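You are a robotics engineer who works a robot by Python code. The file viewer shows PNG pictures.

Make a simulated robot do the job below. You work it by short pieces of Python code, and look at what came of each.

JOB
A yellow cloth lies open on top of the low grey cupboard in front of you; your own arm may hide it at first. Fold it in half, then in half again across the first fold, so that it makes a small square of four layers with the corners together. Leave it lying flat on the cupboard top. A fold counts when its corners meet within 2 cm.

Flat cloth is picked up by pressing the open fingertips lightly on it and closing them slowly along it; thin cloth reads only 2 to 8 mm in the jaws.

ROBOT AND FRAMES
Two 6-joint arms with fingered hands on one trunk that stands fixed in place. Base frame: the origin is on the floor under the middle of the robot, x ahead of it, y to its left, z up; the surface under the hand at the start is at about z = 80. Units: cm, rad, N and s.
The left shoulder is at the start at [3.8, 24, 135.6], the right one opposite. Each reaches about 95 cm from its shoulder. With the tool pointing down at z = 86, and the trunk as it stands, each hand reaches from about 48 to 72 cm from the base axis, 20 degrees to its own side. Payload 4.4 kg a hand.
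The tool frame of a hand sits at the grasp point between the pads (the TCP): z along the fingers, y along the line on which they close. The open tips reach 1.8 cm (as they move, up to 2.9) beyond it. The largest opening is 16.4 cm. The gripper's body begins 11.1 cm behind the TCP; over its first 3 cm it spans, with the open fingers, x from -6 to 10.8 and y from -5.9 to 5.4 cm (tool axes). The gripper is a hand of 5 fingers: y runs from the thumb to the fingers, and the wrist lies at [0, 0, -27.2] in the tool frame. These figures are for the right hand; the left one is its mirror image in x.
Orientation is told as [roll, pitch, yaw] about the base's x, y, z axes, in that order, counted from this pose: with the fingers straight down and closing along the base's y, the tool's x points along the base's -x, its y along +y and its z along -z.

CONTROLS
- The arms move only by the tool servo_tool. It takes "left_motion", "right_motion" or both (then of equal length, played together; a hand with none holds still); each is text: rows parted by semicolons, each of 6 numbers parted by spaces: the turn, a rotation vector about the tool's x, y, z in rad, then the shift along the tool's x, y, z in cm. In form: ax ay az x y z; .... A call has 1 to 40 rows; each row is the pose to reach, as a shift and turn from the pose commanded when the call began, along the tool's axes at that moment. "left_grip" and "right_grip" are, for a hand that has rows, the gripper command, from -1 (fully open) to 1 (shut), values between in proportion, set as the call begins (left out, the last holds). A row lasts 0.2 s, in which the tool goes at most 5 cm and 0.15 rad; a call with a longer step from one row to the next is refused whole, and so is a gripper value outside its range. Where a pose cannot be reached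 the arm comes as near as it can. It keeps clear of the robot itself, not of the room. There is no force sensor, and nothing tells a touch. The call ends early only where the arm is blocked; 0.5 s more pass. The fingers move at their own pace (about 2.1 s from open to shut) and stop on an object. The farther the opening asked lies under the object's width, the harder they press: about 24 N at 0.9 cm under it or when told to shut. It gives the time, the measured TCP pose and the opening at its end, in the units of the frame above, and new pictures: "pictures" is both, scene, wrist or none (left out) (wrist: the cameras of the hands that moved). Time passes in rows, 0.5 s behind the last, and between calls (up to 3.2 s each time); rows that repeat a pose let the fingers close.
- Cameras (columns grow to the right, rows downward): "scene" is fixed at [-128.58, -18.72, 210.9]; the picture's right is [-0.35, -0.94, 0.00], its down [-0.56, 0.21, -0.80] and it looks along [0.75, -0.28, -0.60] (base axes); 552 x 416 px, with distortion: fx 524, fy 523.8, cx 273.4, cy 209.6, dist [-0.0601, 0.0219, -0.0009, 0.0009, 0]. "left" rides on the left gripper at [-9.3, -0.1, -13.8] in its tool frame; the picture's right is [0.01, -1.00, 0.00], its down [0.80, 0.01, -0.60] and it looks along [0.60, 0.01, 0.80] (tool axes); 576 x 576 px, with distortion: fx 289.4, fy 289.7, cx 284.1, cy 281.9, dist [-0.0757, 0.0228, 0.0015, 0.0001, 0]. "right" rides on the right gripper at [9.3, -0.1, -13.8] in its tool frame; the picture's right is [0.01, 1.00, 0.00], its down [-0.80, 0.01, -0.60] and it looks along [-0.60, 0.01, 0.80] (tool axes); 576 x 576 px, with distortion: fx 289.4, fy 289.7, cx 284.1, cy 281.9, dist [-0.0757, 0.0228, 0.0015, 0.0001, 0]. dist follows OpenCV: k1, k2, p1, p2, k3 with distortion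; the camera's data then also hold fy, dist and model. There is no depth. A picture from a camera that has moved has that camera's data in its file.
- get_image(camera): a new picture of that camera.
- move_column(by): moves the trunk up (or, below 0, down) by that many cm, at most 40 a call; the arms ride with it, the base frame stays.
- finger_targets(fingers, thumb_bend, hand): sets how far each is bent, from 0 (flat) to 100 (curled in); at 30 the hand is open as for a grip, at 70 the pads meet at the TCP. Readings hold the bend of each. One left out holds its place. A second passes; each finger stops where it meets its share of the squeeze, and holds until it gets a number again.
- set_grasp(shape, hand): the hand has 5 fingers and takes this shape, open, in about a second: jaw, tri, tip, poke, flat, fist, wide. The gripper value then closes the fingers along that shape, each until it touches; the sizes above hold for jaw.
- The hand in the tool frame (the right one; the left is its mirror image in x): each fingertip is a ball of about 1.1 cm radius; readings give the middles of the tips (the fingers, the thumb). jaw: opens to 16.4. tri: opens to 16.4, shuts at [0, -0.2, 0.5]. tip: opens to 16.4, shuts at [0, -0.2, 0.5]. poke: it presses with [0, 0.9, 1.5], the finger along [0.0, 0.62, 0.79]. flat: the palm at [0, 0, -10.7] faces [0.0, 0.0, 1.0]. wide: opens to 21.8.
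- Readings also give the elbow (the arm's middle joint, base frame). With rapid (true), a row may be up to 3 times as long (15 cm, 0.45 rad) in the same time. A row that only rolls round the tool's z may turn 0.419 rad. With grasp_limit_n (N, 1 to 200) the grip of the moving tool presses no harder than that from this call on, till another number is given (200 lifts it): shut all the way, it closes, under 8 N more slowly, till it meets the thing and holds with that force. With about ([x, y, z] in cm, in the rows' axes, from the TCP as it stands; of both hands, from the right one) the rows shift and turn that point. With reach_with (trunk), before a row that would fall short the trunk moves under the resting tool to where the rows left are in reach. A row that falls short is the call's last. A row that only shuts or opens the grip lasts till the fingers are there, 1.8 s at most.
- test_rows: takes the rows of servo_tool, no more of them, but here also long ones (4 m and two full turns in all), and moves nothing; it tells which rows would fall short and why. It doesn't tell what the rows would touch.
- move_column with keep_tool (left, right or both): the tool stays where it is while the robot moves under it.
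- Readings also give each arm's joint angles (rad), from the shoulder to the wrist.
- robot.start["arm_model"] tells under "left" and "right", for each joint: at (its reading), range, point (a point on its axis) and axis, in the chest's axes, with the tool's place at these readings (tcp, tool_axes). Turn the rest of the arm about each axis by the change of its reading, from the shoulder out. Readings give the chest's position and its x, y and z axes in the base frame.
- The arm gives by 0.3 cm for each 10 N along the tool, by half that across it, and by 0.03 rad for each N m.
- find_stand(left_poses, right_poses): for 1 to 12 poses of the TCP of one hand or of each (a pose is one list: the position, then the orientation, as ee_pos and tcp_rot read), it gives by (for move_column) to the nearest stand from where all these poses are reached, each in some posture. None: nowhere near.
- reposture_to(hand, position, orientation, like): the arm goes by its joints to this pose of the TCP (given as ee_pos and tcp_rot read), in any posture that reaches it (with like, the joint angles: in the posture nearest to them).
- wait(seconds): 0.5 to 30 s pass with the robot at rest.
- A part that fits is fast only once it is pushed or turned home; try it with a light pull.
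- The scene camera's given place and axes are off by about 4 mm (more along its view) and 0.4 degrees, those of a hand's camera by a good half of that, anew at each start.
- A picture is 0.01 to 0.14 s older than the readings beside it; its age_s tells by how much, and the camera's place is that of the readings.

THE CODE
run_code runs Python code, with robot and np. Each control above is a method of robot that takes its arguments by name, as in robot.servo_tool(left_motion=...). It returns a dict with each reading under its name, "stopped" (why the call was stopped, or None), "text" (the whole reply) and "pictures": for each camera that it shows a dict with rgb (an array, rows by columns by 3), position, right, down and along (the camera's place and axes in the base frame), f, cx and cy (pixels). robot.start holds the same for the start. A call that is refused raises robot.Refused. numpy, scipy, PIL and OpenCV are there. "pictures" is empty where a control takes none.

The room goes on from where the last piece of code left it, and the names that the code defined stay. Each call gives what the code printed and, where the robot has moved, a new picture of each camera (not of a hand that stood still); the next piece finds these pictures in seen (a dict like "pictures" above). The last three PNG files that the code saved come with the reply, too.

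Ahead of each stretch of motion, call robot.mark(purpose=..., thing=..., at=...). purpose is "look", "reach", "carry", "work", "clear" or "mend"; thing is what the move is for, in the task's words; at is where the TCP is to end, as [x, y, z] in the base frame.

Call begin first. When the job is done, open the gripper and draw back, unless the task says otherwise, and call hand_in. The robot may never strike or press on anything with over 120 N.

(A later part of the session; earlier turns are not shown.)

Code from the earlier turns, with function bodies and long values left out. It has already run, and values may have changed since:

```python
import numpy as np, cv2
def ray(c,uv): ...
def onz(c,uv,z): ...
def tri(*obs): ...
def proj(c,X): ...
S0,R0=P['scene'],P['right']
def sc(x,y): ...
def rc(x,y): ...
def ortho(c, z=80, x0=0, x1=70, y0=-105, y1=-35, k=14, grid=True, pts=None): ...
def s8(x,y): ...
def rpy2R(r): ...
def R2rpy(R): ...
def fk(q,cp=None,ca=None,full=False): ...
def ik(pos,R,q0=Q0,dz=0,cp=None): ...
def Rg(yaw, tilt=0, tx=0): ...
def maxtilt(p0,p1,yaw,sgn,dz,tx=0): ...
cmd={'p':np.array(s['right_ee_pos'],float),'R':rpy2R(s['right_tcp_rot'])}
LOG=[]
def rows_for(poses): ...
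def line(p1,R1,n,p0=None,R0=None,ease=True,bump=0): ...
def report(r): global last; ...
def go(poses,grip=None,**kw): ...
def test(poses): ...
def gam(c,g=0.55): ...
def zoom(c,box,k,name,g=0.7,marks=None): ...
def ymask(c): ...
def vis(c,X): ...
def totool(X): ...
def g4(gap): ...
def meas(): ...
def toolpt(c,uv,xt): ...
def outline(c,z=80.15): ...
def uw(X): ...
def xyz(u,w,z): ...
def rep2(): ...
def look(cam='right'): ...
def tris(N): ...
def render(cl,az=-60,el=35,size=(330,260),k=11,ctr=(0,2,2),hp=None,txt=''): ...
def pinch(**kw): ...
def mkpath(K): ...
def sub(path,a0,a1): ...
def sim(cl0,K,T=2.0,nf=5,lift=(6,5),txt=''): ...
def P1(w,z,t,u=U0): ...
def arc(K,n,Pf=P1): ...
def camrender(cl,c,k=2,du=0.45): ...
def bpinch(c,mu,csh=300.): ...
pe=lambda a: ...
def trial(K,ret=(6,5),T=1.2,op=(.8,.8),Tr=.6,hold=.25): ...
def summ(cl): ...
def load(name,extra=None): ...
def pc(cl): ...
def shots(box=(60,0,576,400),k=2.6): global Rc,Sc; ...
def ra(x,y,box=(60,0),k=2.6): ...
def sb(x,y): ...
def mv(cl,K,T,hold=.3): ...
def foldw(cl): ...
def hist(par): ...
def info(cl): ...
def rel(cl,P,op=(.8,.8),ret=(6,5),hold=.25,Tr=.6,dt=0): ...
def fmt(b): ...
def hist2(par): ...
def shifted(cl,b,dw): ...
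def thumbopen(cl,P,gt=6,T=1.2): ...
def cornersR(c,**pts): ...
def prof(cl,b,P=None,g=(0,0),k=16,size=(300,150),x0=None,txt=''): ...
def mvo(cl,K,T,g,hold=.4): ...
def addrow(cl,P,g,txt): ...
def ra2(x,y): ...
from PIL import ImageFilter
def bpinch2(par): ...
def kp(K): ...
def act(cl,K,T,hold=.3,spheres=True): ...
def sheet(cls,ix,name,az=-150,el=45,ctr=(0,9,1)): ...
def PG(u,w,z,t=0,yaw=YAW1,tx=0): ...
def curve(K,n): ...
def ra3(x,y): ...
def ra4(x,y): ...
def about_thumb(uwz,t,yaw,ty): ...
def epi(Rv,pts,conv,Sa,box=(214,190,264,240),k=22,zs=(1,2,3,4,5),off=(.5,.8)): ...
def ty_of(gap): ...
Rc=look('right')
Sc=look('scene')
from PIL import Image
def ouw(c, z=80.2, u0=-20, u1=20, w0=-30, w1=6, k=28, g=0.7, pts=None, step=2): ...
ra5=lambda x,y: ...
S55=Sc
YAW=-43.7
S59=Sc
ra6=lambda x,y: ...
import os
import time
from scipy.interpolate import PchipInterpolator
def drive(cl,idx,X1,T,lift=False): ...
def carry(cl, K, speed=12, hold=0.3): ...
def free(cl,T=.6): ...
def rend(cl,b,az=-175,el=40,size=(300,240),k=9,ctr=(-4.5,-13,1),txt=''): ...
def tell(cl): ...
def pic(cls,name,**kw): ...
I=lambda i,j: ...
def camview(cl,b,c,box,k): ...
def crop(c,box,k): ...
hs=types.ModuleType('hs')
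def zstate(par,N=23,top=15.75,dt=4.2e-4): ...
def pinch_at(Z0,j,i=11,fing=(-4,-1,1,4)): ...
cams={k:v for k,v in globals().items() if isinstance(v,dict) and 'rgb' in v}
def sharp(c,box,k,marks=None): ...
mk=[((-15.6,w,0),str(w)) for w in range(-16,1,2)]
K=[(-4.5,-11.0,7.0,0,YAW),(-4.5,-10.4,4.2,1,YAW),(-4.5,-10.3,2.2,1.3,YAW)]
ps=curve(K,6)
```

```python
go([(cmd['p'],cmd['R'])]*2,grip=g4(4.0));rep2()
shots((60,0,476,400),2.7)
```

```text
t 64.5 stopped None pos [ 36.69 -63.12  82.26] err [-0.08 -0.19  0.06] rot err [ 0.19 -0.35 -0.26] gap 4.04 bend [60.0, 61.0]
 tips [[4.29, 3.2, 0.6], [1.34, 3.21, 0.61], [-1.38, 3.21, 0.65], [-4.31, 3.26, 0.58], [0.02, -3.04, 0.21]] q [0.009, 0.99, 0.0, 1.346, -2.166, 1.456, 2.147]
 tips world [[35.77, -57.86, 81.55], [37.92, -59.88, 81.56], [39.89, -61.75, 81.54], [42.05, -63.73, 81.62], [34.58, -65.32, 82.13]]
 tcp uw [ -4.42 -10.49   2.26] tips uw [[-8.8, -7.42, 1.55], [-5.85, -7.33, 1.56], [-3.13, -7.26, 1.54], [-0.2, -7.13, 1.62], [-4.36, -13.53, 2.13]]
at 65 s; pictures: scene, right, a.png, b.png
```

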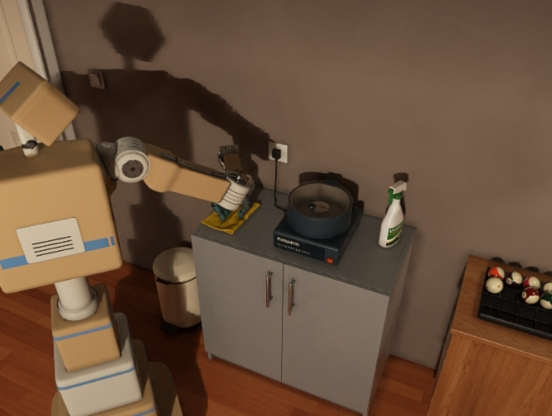

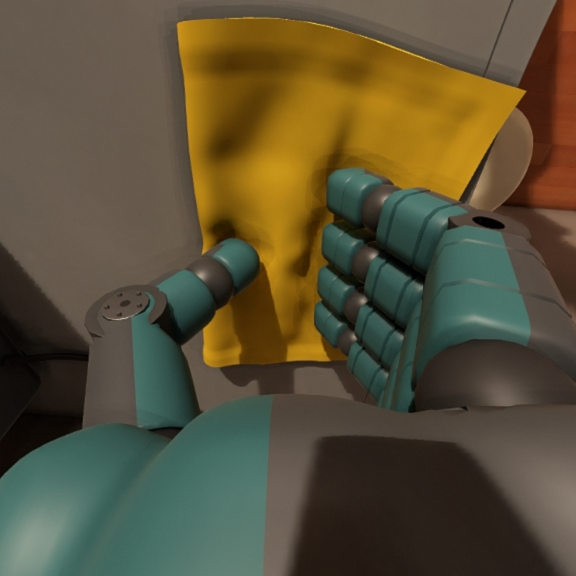

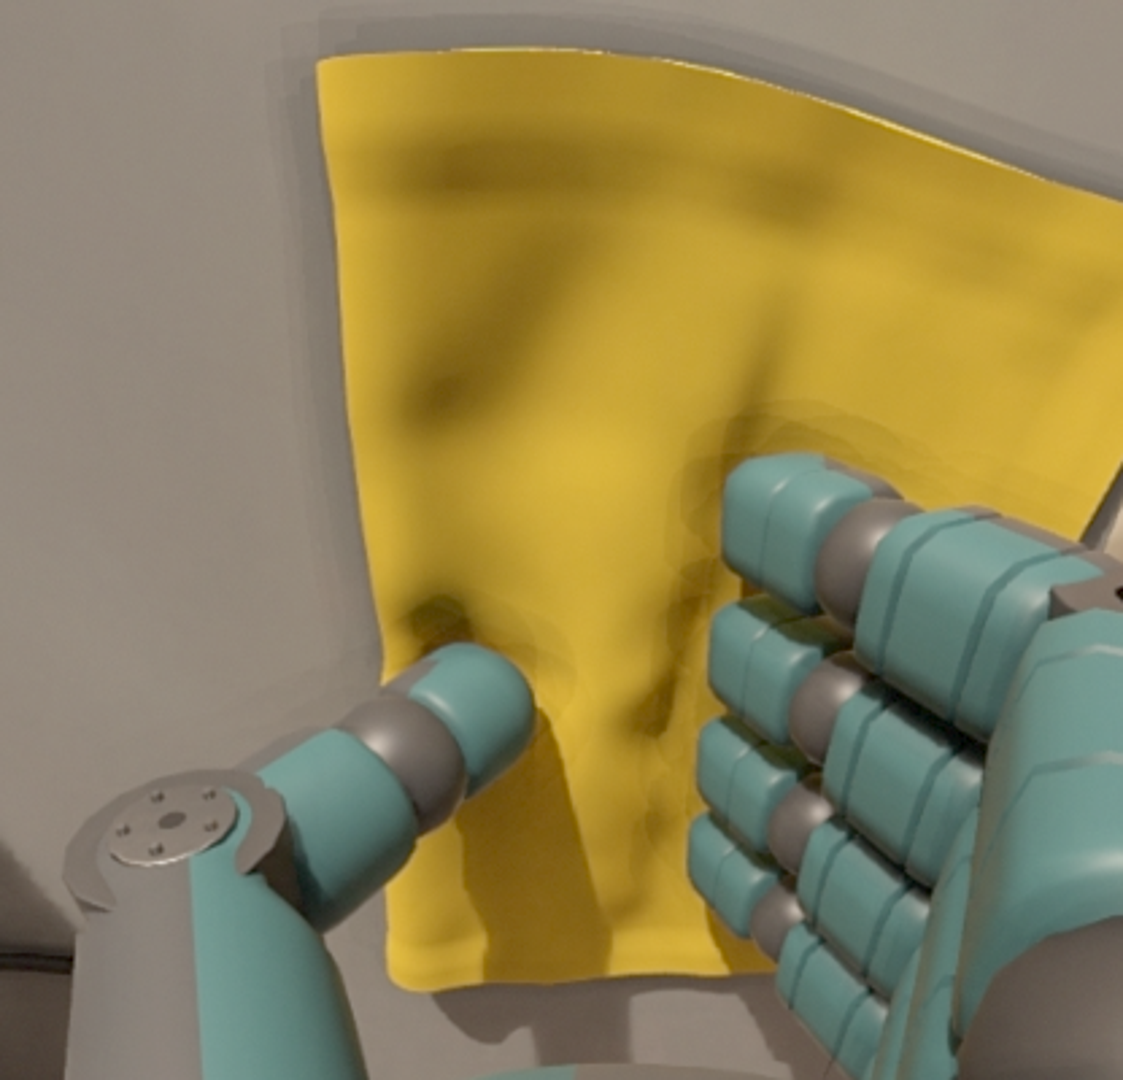

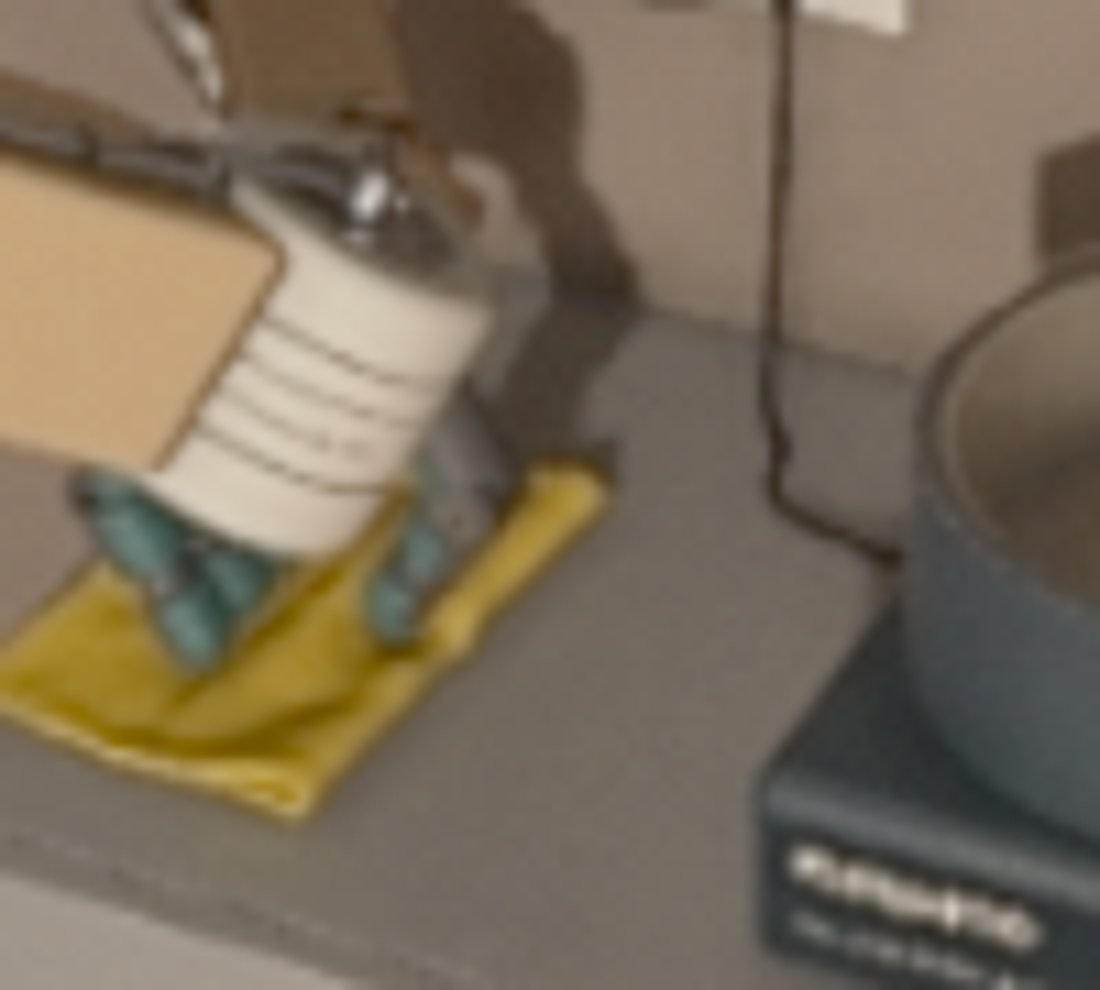

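```python
K=[(-4.5,-10.3,2.2,1.3,YAW),(-4.5,-10.1,3.8,1.3,YAW),(-4.4,-8.6,4.7,1,YAW-1),(-4.3,-6.6,4.5,.6,YAW-2)]
ps=curve(K,5)
robot.mark(purpose='reach',thing='yellow cloth',at=xyz(-4.3,-6.6,2.1).round(1).tolist())
go(ps);rep2()
shots((0,0,516,460),2.2)
Image.fromarray(ouw(Rc,80.3,u0=-19,u1=11,w0=-22,w1=6,k=36)).save('c.png')
```

```text
t 66.1 stopped None pos [ 39.42 -60.6   84.38] err [-0.11 -0.14 -0.12] rot err [ 0.37 -0.18 -0.38] gap 4.22 bend [60.0, 60.0]
 tips [[4.29, 3.05, 0.6], [1.4, 3.11, 0.58], [-1.35, 3.15, 0.63], [-4.23, 3.01, 0.62], [0.0, -3.51, 0.25]] q [0.066, 0.97, 0.0, 1.395, -2.187, 1.531, 2.238]
 tips world [[38.57, -55.41, 83.72], [40.64, -57.43, 83.74], [42.6, -59.35, 83.7], [44.53, -61.5, 83.72], [36.92, -63.07, 84.19]]
 tcp uw [-4.28 -6.77  4.38] tips uw [[-8.55, -3.71, 3.72], [-5.66, -3.67, 3.74], [-2.91, -3.64, 3.7], [-0.03, -3.8, 3.72], [-4.29, -10.29, 4.19]]
at 66 s; pictures: scene, right, a.png, b.png, c.png
```

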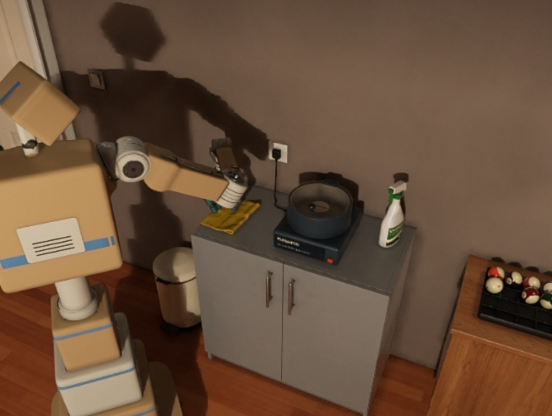

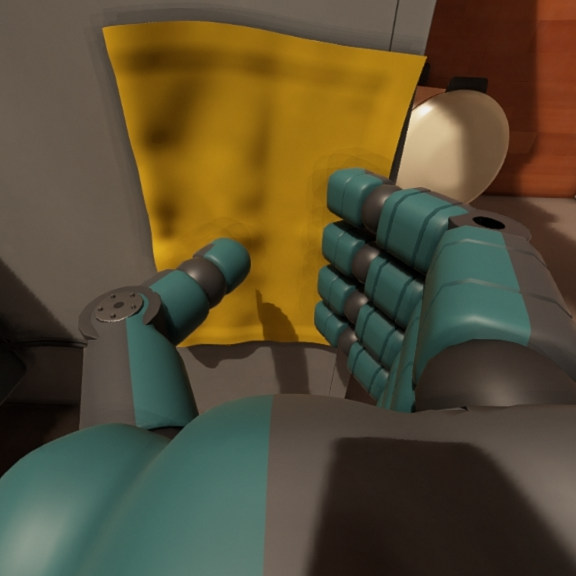

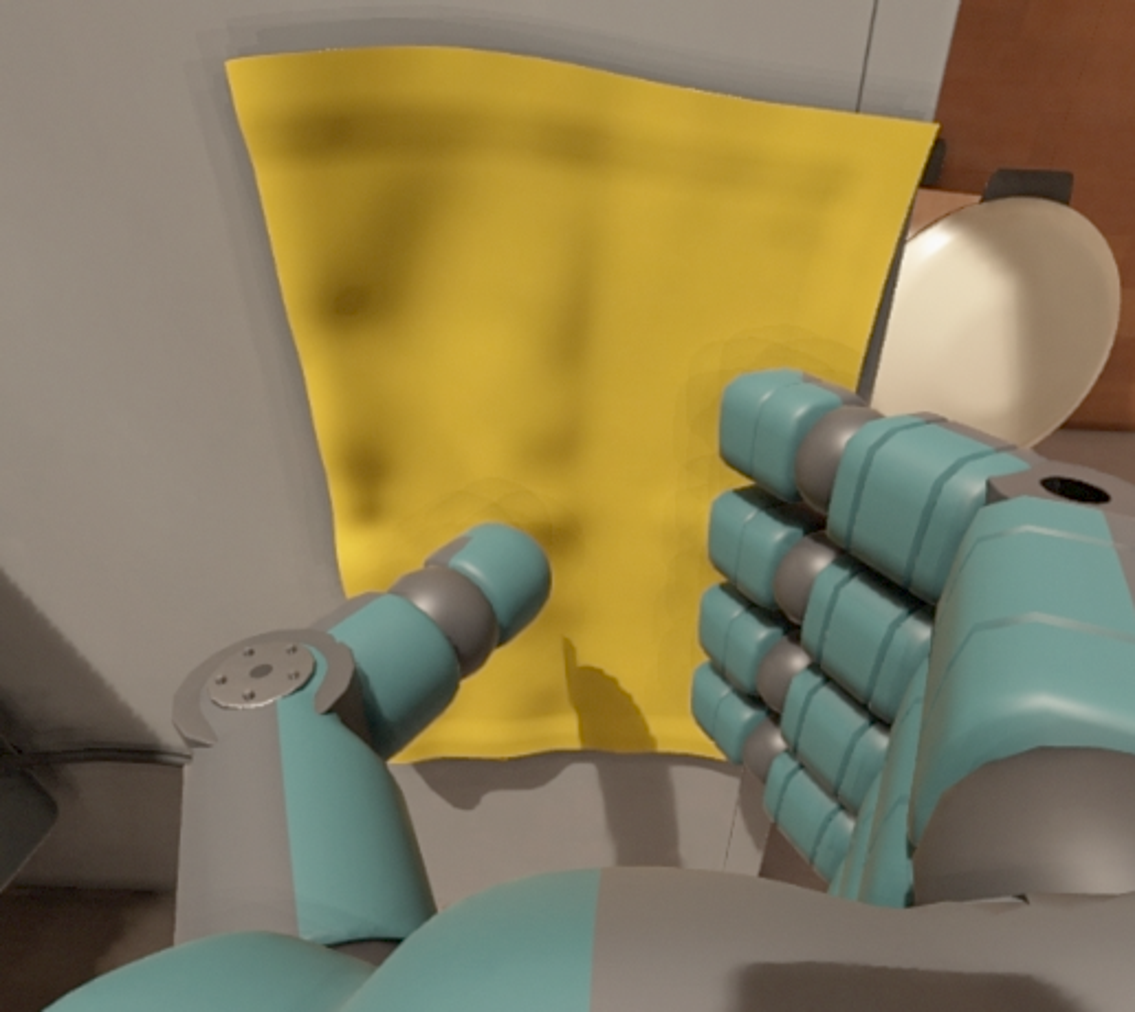

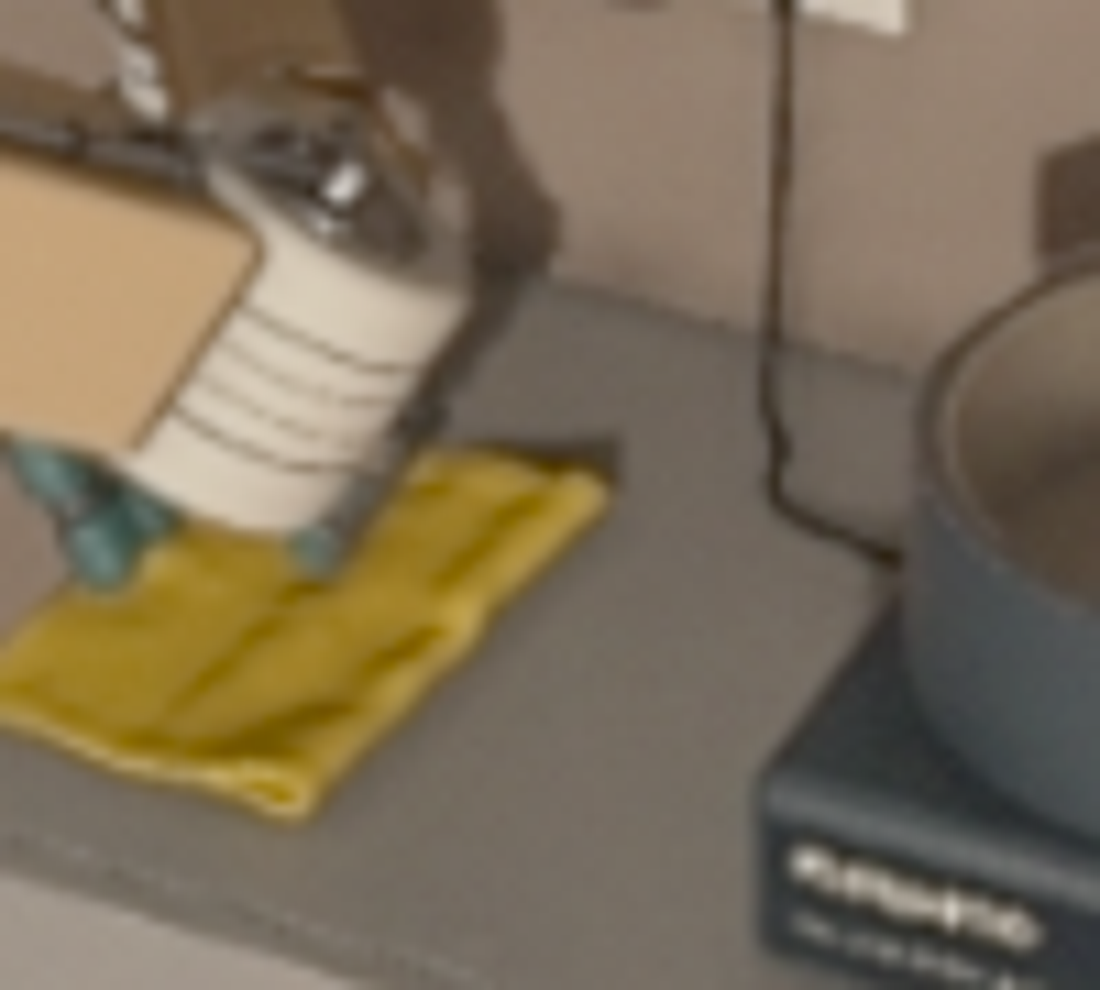

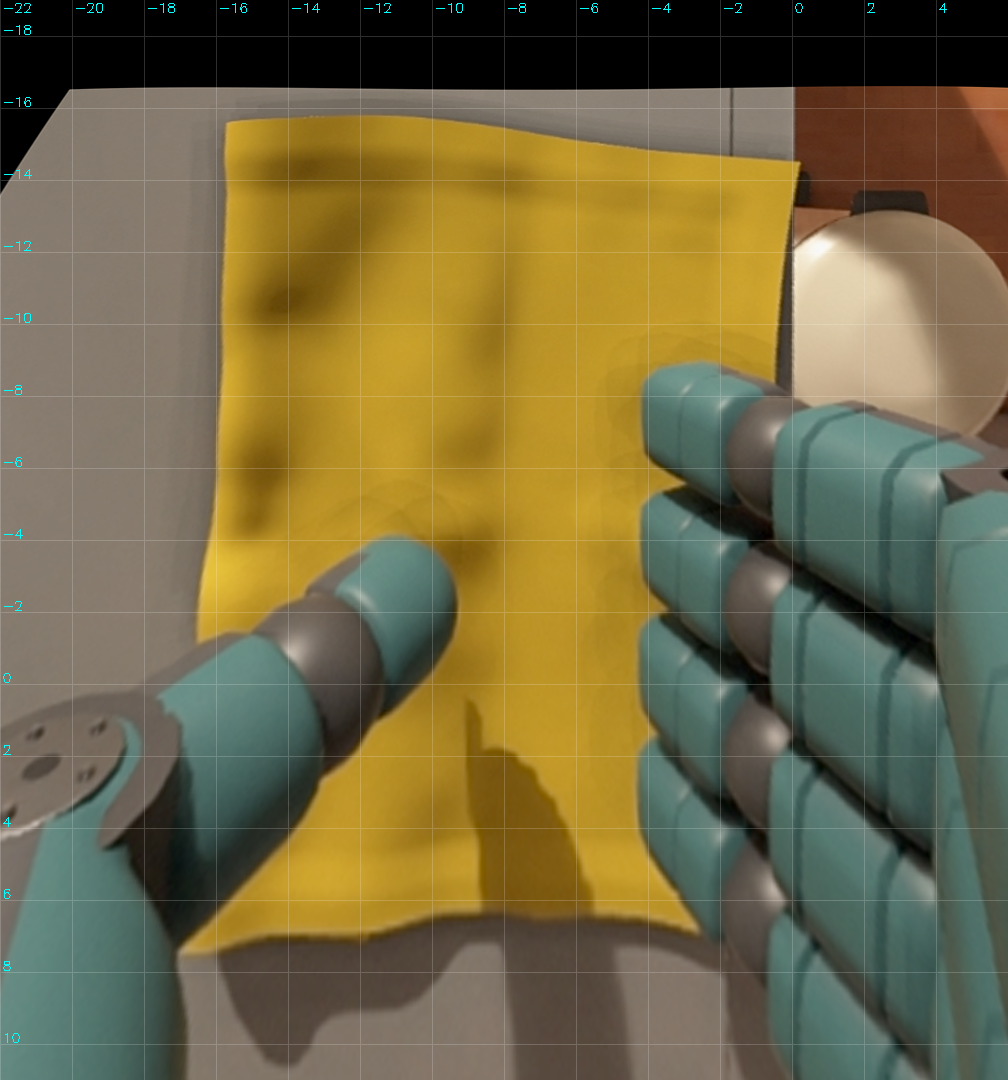

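```python
R66=Rc;S66=Sc
par=[(1.8,.3,250,.8,.15),(1.8,.3,250,1.5,.15),(1.8,.2,250,1.0,.3),(2.0,.3,150,.5,.15),(1.6,.4,250,1.0,.25)]
t0=time.time();Z0=zstate(par,top=15.3);P16=pinch_at(Z0,16);tell(P16);outs=[P16]
for H in (.7,1.5,2.5):
    A=carry(P16,[(0,-.3,H*.7),(0,-2,H),(0,-6.5,H),(0,-7.5,0.2)],speed=8);print('H',H);tell(A);outs+=[A]
pic(outs,'c.png',ctr=(-4.5,-15,1));print(time.time()-t0)
```

```text
pinch w -7.697387
 c1.8 sh250 cc0.8 A [-15.3 -10.    0. ] D [-14.9  -1.7  -0. ] fold [-15.3 -16.    1.2] h 1.6 | mid AB [-9.9  0. ] DC [-3.3  0. ] zmax 2.3
 c1.8 sh250 cc1.5 A [-15.3 -10.1   0. ] D [-14.9  -1.7  -0. ] fold [-15.3 -16.    1.3] h 1.5 | mid AB [-9.9  0. ] DC [-3.3  0. ] zmax 2.3
 c1.8 sh250 cc1.0 A [-15.4 -10.2   0. ] D [-14.9  -1.7   0. ] fold [-15.3 -16.2   1.3] h 1.6 | mid AB [-10.   0.] DC [-3.3 -0. ] zmax 2.3
 c2.0 sh150 cc0.5 A [-15.3  -9.9   0. ] D [-15.   -1.8   0. ] fold [-15.3 -16.1   1.2] h 1.8 | mid AB [-9.9  0. ] DC [-3.3  0. ] zmax 2.3
 c1.6 sh250 cc1.0 A [-15.3  -9.9   0. ] D [-14.8  -1.7   0. ] fold [-15.3 -15.9   1.2] h 1.4 | mid AB [-9.9  0. ] DC [-3.3  0. ] zmax 2.3
H 0.7
 c1.8 sh250 cc0.8 A [-15.3 -10.    0. ] D [-14.   -7.8  -0. ] fold [-15.4 -19.2   0.9] h 1.4 | mid AB [-10.   0.] DC [-10.1   2.7] zmax 2.7
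 c1.8 sh250 cc1.5 A [-15.3 -13.6   0. ] D [-12.5  -6.1  -0. ] fold [-15.4 -20.1   0.8] h 1.5 | mid AB [-13.9   0. ] DC [-10.8   2.8] zmax 2.8
 c1.8 sh250 cc1.0 A [-15.4 -16.1   0. ] D [-14.3  -8.1   0. ] fold [-15.4 -22.5   0.8] h 1.5 | mid AB [-16.1   0. ] DC [-10.2   2. ] zmax 2.5
 c2.0 sh150 cc0.5 A [-15.4  -9.9   0. ] D [-15.1  -8.7   0.1] fold [-15.4 -19.5   0.6] h 1.8 | mid AB [-9.9  0. ] DC [-10.1   0.2] zmax 2.5
 c1.6 sh250 cc1.0 A [-15.3 -10.2   0. ] D [-10.2  -4.6   0. ] fold [-15.4 -17.    0.4] h 1.4 | mid AB [-10.5   0. ] DC [-10.6   3.8] zmax 3.8
H 1.5
 c1.8 sh250 cc0.8 A [-15.3 -10.    0. ] D [-12.9  -7.   -0. ] fold [-15.4 -18.7   0.4] h 1.6 | mid AB [-10.   0.] DC [-10.    1.2] zmax 2.8
 c1.8 sh250 cc1.5 A [-15.3 -11.3   0. ] D [-11.1  -5.1  -0. ] fold [-15.4 -18.1   0.3] h 1.6 | mid AB [-11.4   0. ] DC [-10.2   0.9] zmax 2.8
 c1.8 sh250 cc1.0 A [-15.3 -15.4   0. ] D [-14.2  -8.    0. ] fold [-15.4 -22.    0.6] h 1.6 | mid AB [-15.5   0. ] DC [-10.1   1.6] zmax 2.5
 c2.0 sh150 cc0.5 A [-15.3  -9.9   0. ] D [-15.1  -8.7   0.1] fold [-15.4 -19.5   0.6] h 1.7 | mid AB [-9.9  0. ] DC [-10.1   0.2] zmax 2.5
 c1.6 sh250 cc1.0 A [-15.3  -9.9   0. ] D [-9.7 -4.3  0. ] fold [-15.4 -16.7   0.5] h 1.4 | mid AB [-10.   0.] DC [-10.6   3.7] zmax 3.7
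H 2.5
 c1.8 sh250 cc0.8 A [-15.4 -10.    0. ] D [-12.2  -6.6  -0. ] fold [-15.4 -18.5   0.7] h 1.5 | mid AB [-9.9  0. ] DC [-10.1   1.2] zmax 3.0
 c1.8 sh250 cc1.5 A [-15.4 -10.1   0. ] D [-12.1  -6.3  -0. ] fold [-15.4 -18.4   0.9] h 1.4 | mid AB [-10.1   0. ] DC [-10.2   1.2] zmax 2.8
 c1.8 sh250 cc1.0 A [-15.4 -10.3   0. ] D [-13.   -7.1   0. ] fold [-15.4 -19.    0.6] h 1.5 | mid AB [-10.4   0. ] DC [-10.   1.] zmax 2.7
 c2.0 sh150 cc0.5 A [-15.4  -9.9   0. ] D [-15.3  -9.    0.2] fold [-15.4 -19.6   0.5] h 1.8 | mid AB [-9.9  0. ] DC [-10.2   0.2] zmax 2.5
 c1.6 sh250 cc1.0 A [-15.3  -9.9   0. ] D [-10.3  -5.3   0. ] fold [-15.4 -17.6   0.6] h 1.4 | mid AB [-9.9  0. ] DC [-10.3   0.5] zmax 2.5
50.600404024124146
at 66 s; pictures: c.png
```

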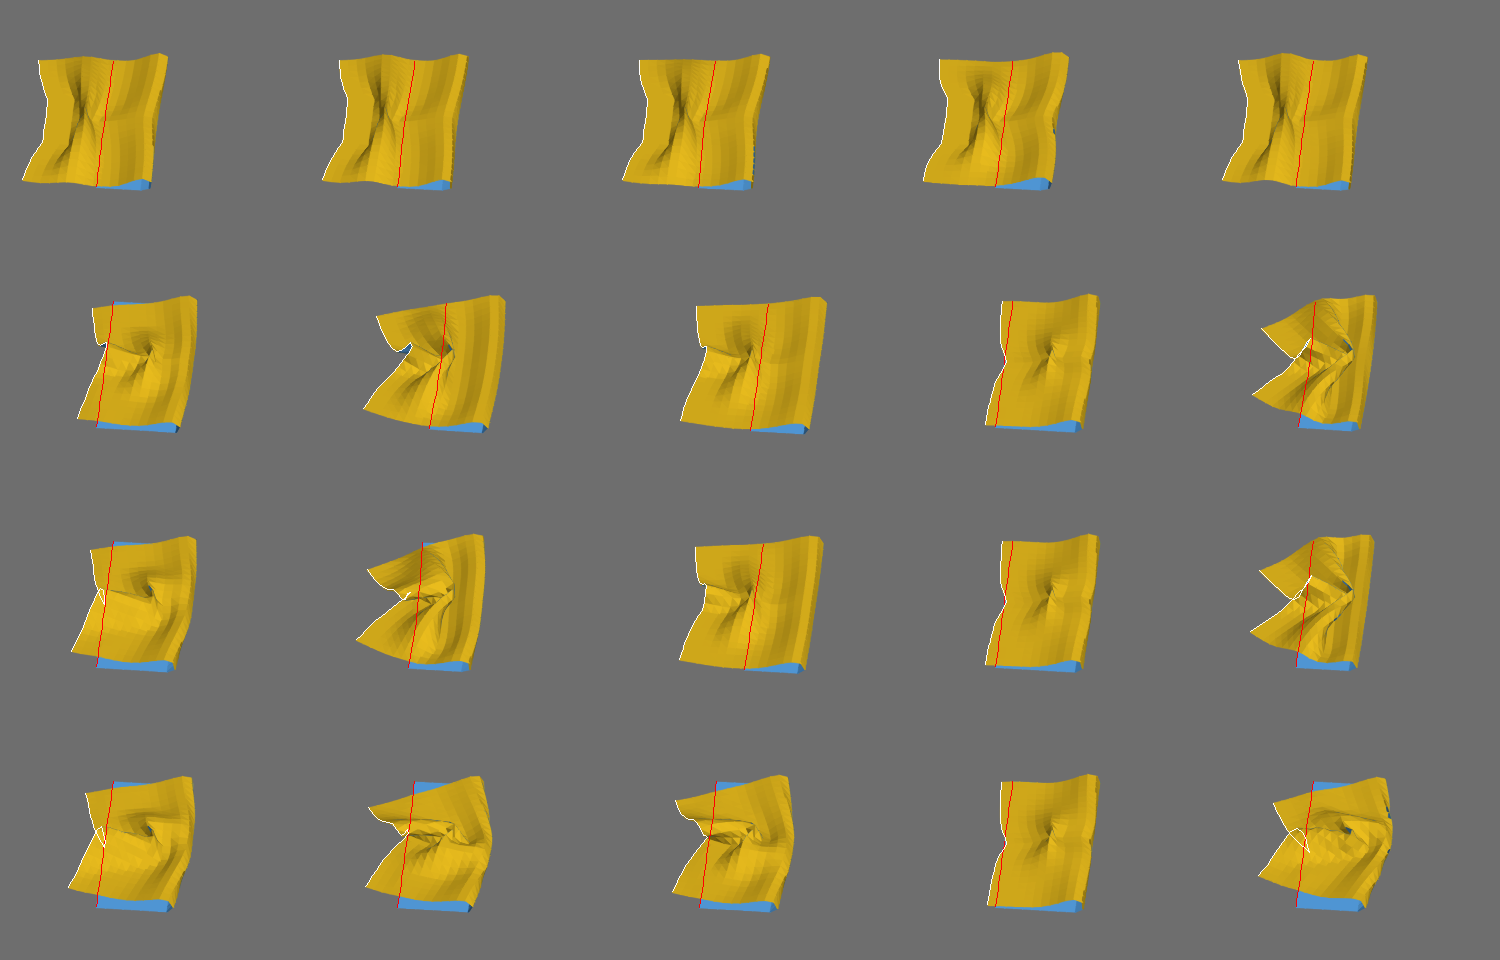

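```python
import csim
def hmove(cl,p0,K,speed=8,hold=.2,attach=True):
    # K rows: du,dw,dz,lean,gf,gt relative to TCP p0
    cl=cl.take(range(cl.B));K=np.array(K,float);d=np.r_[0,np.cumsum(np.linalg.norm(np.diff(K[:,:3],axis=0),axis=1)+.05*abs(np.diff(K[:,3]))+abs(np.diff(K[:,4:],axis=0)).max(1)+1e-3)]
    f=PchipInterpolator(d/d[-1],K)
    def path(a):
        k=f(.5*a+.5*a*a*(3-2*a));return np.array(p0)+k[:3],float(k[3]),k[4],k[5]
    if attach: cl.attach(cl.pi,np.tile(path(0)[0],(cl.B,1)),np.tile(csim.HR(path(0)[1]),(cl.B,1,1)))
    else: cl.ai=None
    hs.run(cl,[path]*cl.B,d[-1]/speed);hs.run(cl,[lambda a:path(1)]*cl.B,hold);return cl
t0=time.time();P14=pinch_at(Z0,14);p0=np.r_[P14.x[P14.pi[1],:2].mean(1),2.0];outs=[]
for name,K in [('H1.2',[(0,0,0),(0,-.4,.9),(0,-2,1.2),(0,-7,1.2),(0,-8,.4)]),('H1.5 over',[(0,0,0),(0,-.4,1.1),(0,-2,1.5),(0,-9.6,1.5),(0,-7.8,.4)]),('H2.5 over',[(0,0,0),(0,-.4,1.8),(0,-2,2.5),(0,-9.6,2.2),(0,-7.8,.4)])]:
    A=hmove(P14,p0,[k+(0,.1,.1) for k in K]);print(name);tell(A);outs.append(A)
pic(outs,'c.png',ctr=(-4.5,-15,1));print(time.time()-t0)
```

```text
pinch w -9.632657
H1.2
 c1.8 sh250 cc0.8 A [-15.4 -10.1   0. ] D [-15.3 -10.7   0.2] fold [-15.2 -20.7   0.7] h 1.7 | mid AB [-9.9  0. ] DC [-11.2   0.2] zmax 2.7
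 c1.8 sh250 cc1.5 A [-15.4 -10.3   0. ] D [-15.2 -10.6   0.2] fold [-15.2 -20.8   0.8] h 1.7 | mid AB [-10.   0.] DC [-11.2   0.2] zmax 2.7
 c1.8 sh250 cc1.0 A [-15.4 -10.4   0. ] D [-15.3 -10.7   0.2] fold [-15.2 -20.8   1. ] h 1.8 | mid AB [-10.2   0. ] DC [-11.2   0.2] zmax 2.7
 c2.0 sh150 cc0.5 A [-15.3  -9.9   0. ] D [-15.2 -10.3   0.2] fold [-15.2 -20.4   0.8] h 1.7 | mid AB [-9.9  0. ] DC [-11.2   0.2] zmax 2.7
 c1.6 sh250 cc1.0 A [-15.4 -10.    0. ] D [-15.2 -10.6   0.2] fold [-15.2 -20.6   0.6] h 1.7 | mid AB [-9.9  0. ] DC [-11.1   0.2] zmax 2.7
H1.5 over
 c1.8 sh250 cc0.8 A [-15.4  -9.9   0. ] D [-15.4 -12.5   0.2] fold [-14.9 -21.3   1.3] h 2.3 | mid AB [-9.6  0. ] DC [-12.5   0.2] zmax 2.8
 c1.8 sh250 cc1.5 A [-15.4 -10.1   0. ] D [-15.3 -12.3   0.2] fold [-14.9 -21.2   1.5] h 2.3 | mid AB [-9.6  0. ] DC [-12.5   0.2] zmax 2.9
 c1.8 sh250 cc1.0 A [-15.4  -8.7   0. ] D [-15.3 -10.8   0.2] fold [-15.2 -20.    1. ] h 1.8 | mid AB [-8.4  0. ] DC [-11.1   0.2] zmax 2.7
 c2.0 sh150 cc0.5 A [-15.3  -9.9   0. ] D [-15.4 -11.4   0.2] fold [-15.  -20.8   1.4] h 1.9 | mid AB [-9.8  0. ] DC [-11.    0.2] zmax 2.7
 c1.6 sh250 cc1.0 A [-15.4 -10.    0. ] D [-15.3 -12.6   0.2] fold [-14.9 -21.3   1.5] h 2.3 | mid AB [-9.8  0. ] DC [-12.8   0.2] zmax 2.9
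H2.5 over
 c1.8 sh250 cc0.8 A [-15.4  -9.9   0. ] D [-15.4 -12.7   0.2] fold [-14.9 -21.3   1.3] h 2.4 | mid AB [-9.5  0. ] DC [-12.7   0.2] zmax 2.9
 c1.8 sh250 cc1.5 A [-15.4 -10.    0. ] D [-15.3 -12.7   0.2] fold [-14.9 -21.3   1.5] h 2.6 | mid AB [-9.6  0. ] DC [-12.8   0.2] zmax 2.9
 c1.8 sh250 cc1.0 A [-15.4  -8.2   0. ] D [-15.3 -10.8   0.2] fold [-15.2 -19.9   0.5] h 1.5 | mid AB [-7.9  0. ] DC [-11.1   0.2] zmax 2.7
 c2.0 sh150 cc0.5 A [-15.4 -10.    0. ] D [-15.4 -11.4   0.2] fold [-15.  -20.8   1.4] h 1.9 | mid AB [-9.7  0. ] DC [-11.    0.2] zmax 2.7
 c1.6 sh250 cc1.0 A [-15.4 -10.    0. ] D [-15.3 -13.    0.2] fold [-14.9 -21.4   1.4] h 2.5 | mid AB [-9.9  0. ] DC [-13.2   0.2] zmax 2.9
58.622124433517456
at 66 s; pictures: c.png
```

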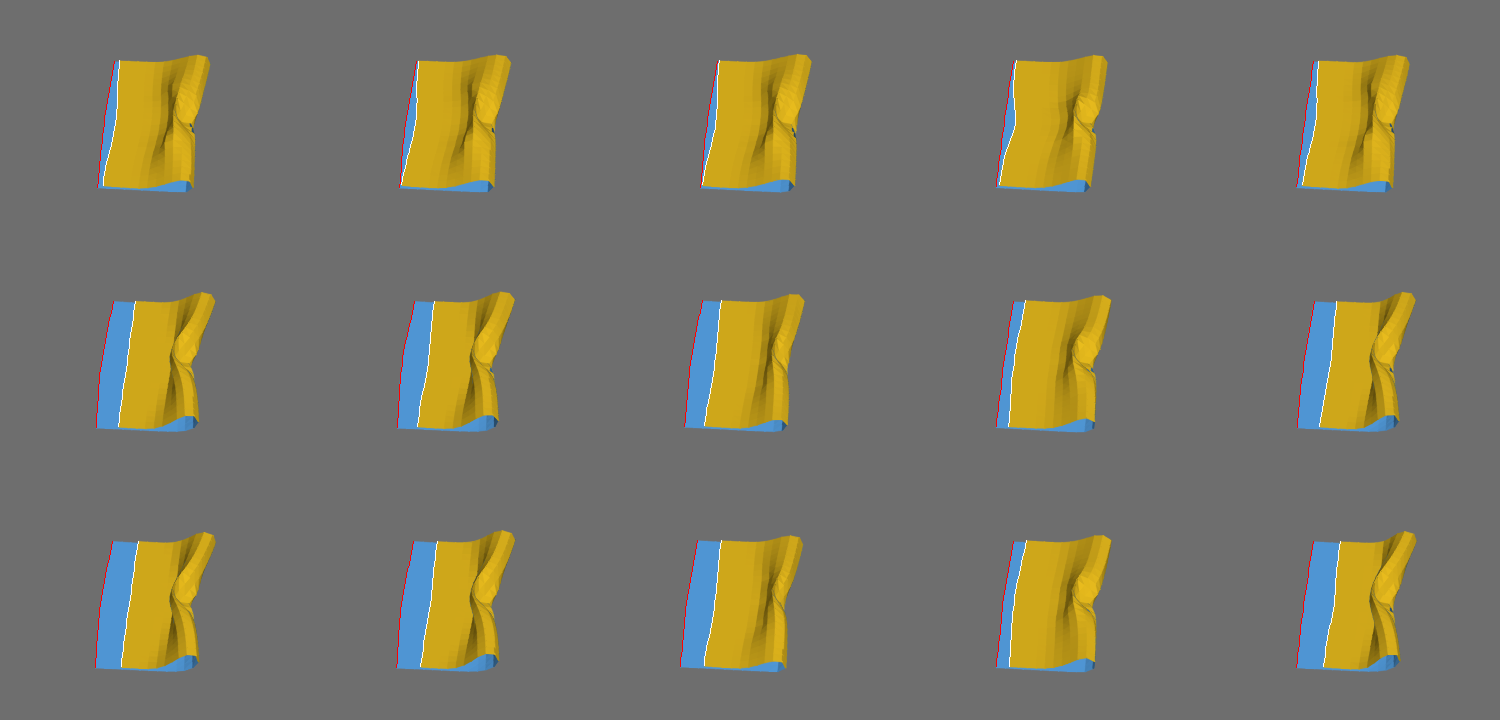

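```python
YAW=-47.6
pg,Rg1=PG(-4.5,-7.9,2.14,1.2,YAW)
robot.mark(purpose='reach',thing='yellow cloth',at=pg.round(1).tolist())
ps=line(pg+np.array([0,0,1.1]),Rg1,3)+[(pg+np.array([0,0,z]),Rg1) for z in (.4,0)]
go(ps,grip=g4(3.0),grasp_limit_n=15);rep2()
shots((0,0,516,460),2.2)
```

```text
t 67.6 stopped None pos [ 38.36 -61.37  82.25] err [-0.1  -0.13  0.11] rot err [ 0.23 -0.4  -0.15] gap 3.03 bend [63.0, 63.0]
 tips [[4.29, 2.62, 0.63], [1.39, 2.51, 0.55], [-1.4, 2.6, 0.65], [-4.32, 2.57, 0.54], [0.04, -2.48, 0.21]] q [0.049, 0.948, 0.0, 1.354, -2.213, 1.491, 2.238]
 tips world [[37.38, -56.45, 81.52], [39.26, -58.66, 81.63], [41.21, -60.66, 81.55], [43.17, -62.83, 81.68], [36.5, -63.02, 82.1]]
 tcp uw [-4.48 -8.07  2.25] tips uw [[-8.65, -5.28, 1.52], [-5.76, -5.52, 1.63], [-2.97, -5.55, 1.55], [-0.05, -5.7, 1.68], [-4.62, -10.55, 2.1]]
at 68 s; pictures: scene, right, a.png, b.png
```

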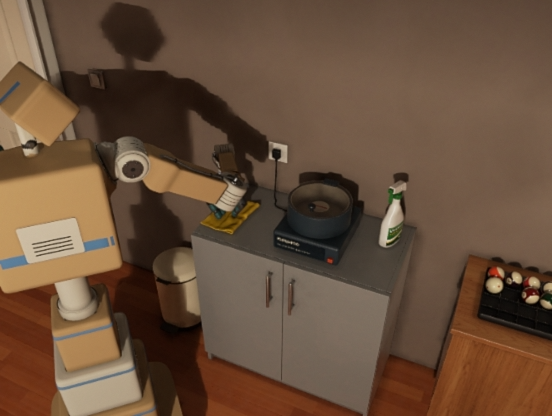

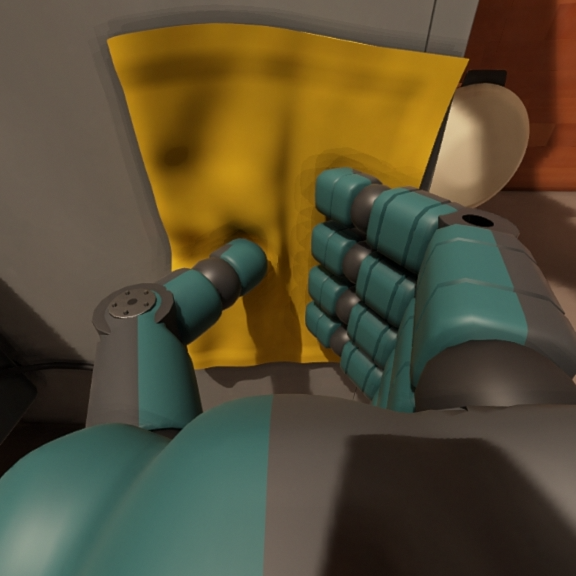

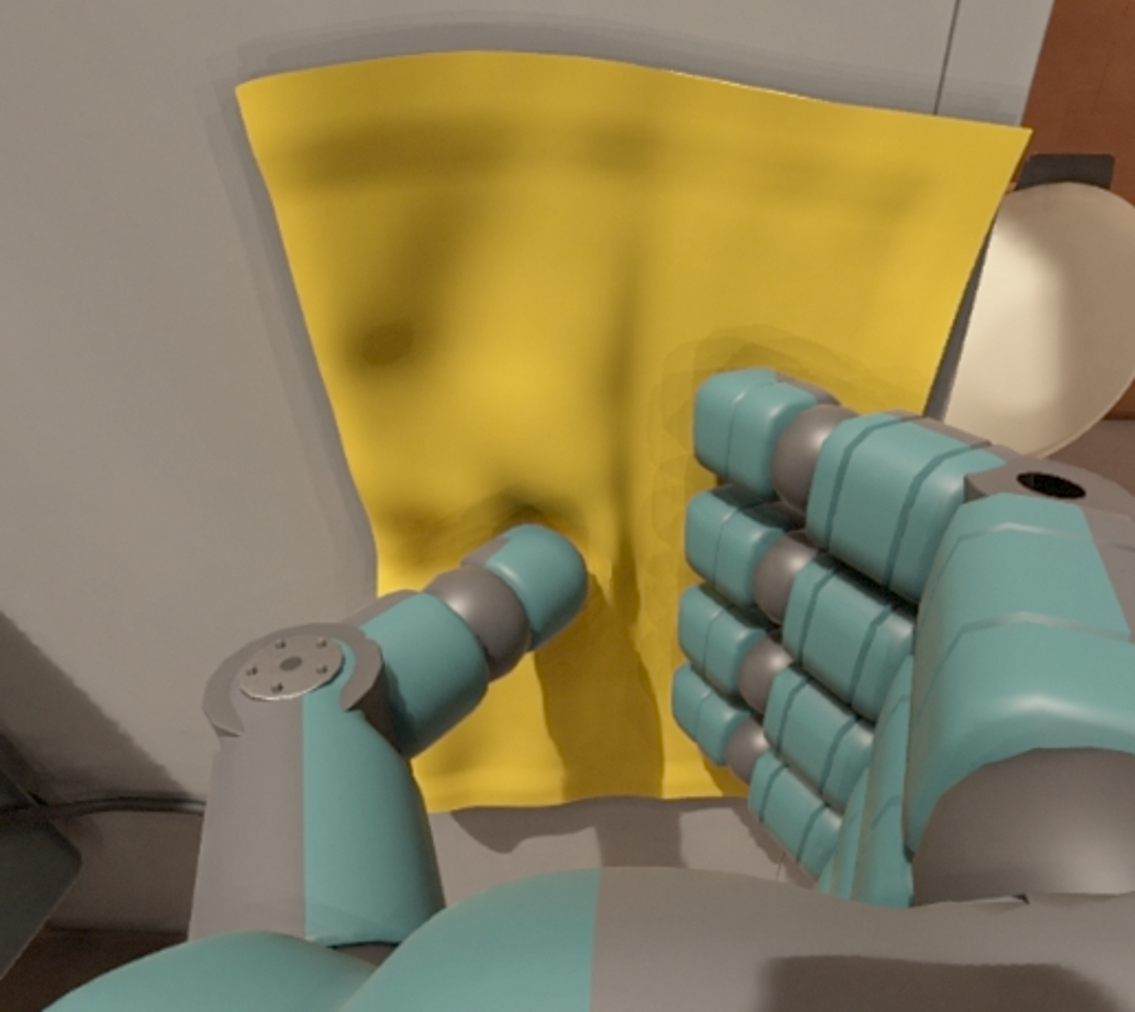

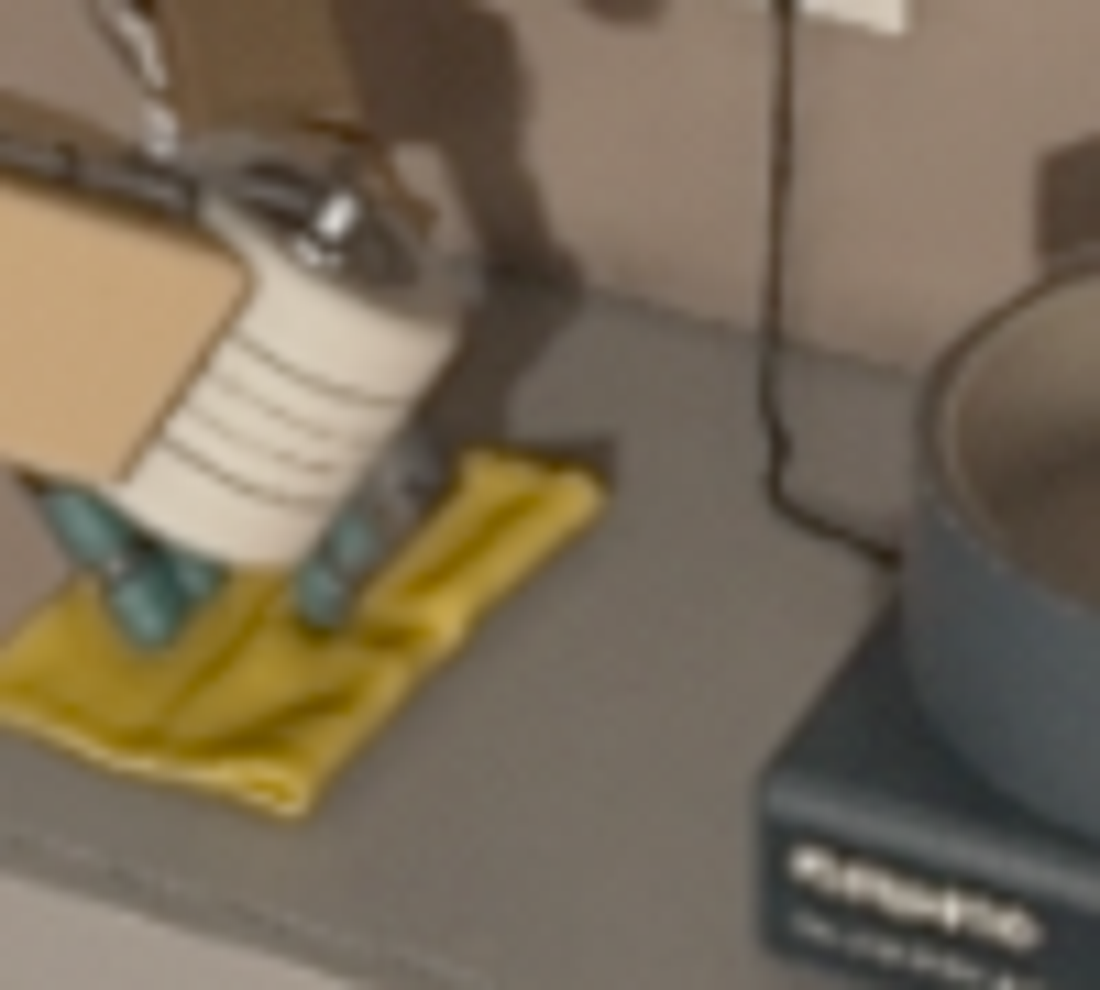

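```python
robot.mark(purpose='work',thing='yellow cloth',at=pg.round(1).tolist())
go([(pg,Rg1)]*6,grip=1,grasp_limit_n=7);rep2()
shots((40,0,516,420),2.4)
```

```text
t 69.0 stopped None pos [ 38.4  -61.35  82.23] err [-0.06 -0.11  0.09] rot err [ 0.17 -0.52 -0.15] gap 2.54 bend [65.0, 65.0]
 tips [[4.31, 2.24, 0.62], [1.41, 2.28, 0.7], [-1.43, 2.3, 0.66], [-4.31, 2.35, 0.64], [0.03, -2.18, 0.12]] q [0.049, 0.948, 0.0, 1.356, -2.215, 1.489, 2.239]
 tips world [[37.13, -56.68, 81.52], [39.12, -58.79, 81.46], [41.05, -60.86, 81.53], [43.04, -62.95, 81.57], [36.77, -62.8, 82.16]]
 tcp uw [-4.47 -8.03  2.23] tips uw [[-8.67, -5.62, 1.52], [-5.77, -5.71, 1.46], [-2.93, -5.81, 1.53], [-0.05, -5.88, 1.57], [-4.59, -10.2, 2.16]]
at 69 s; pictures: scene, right, a.png, b.png
```

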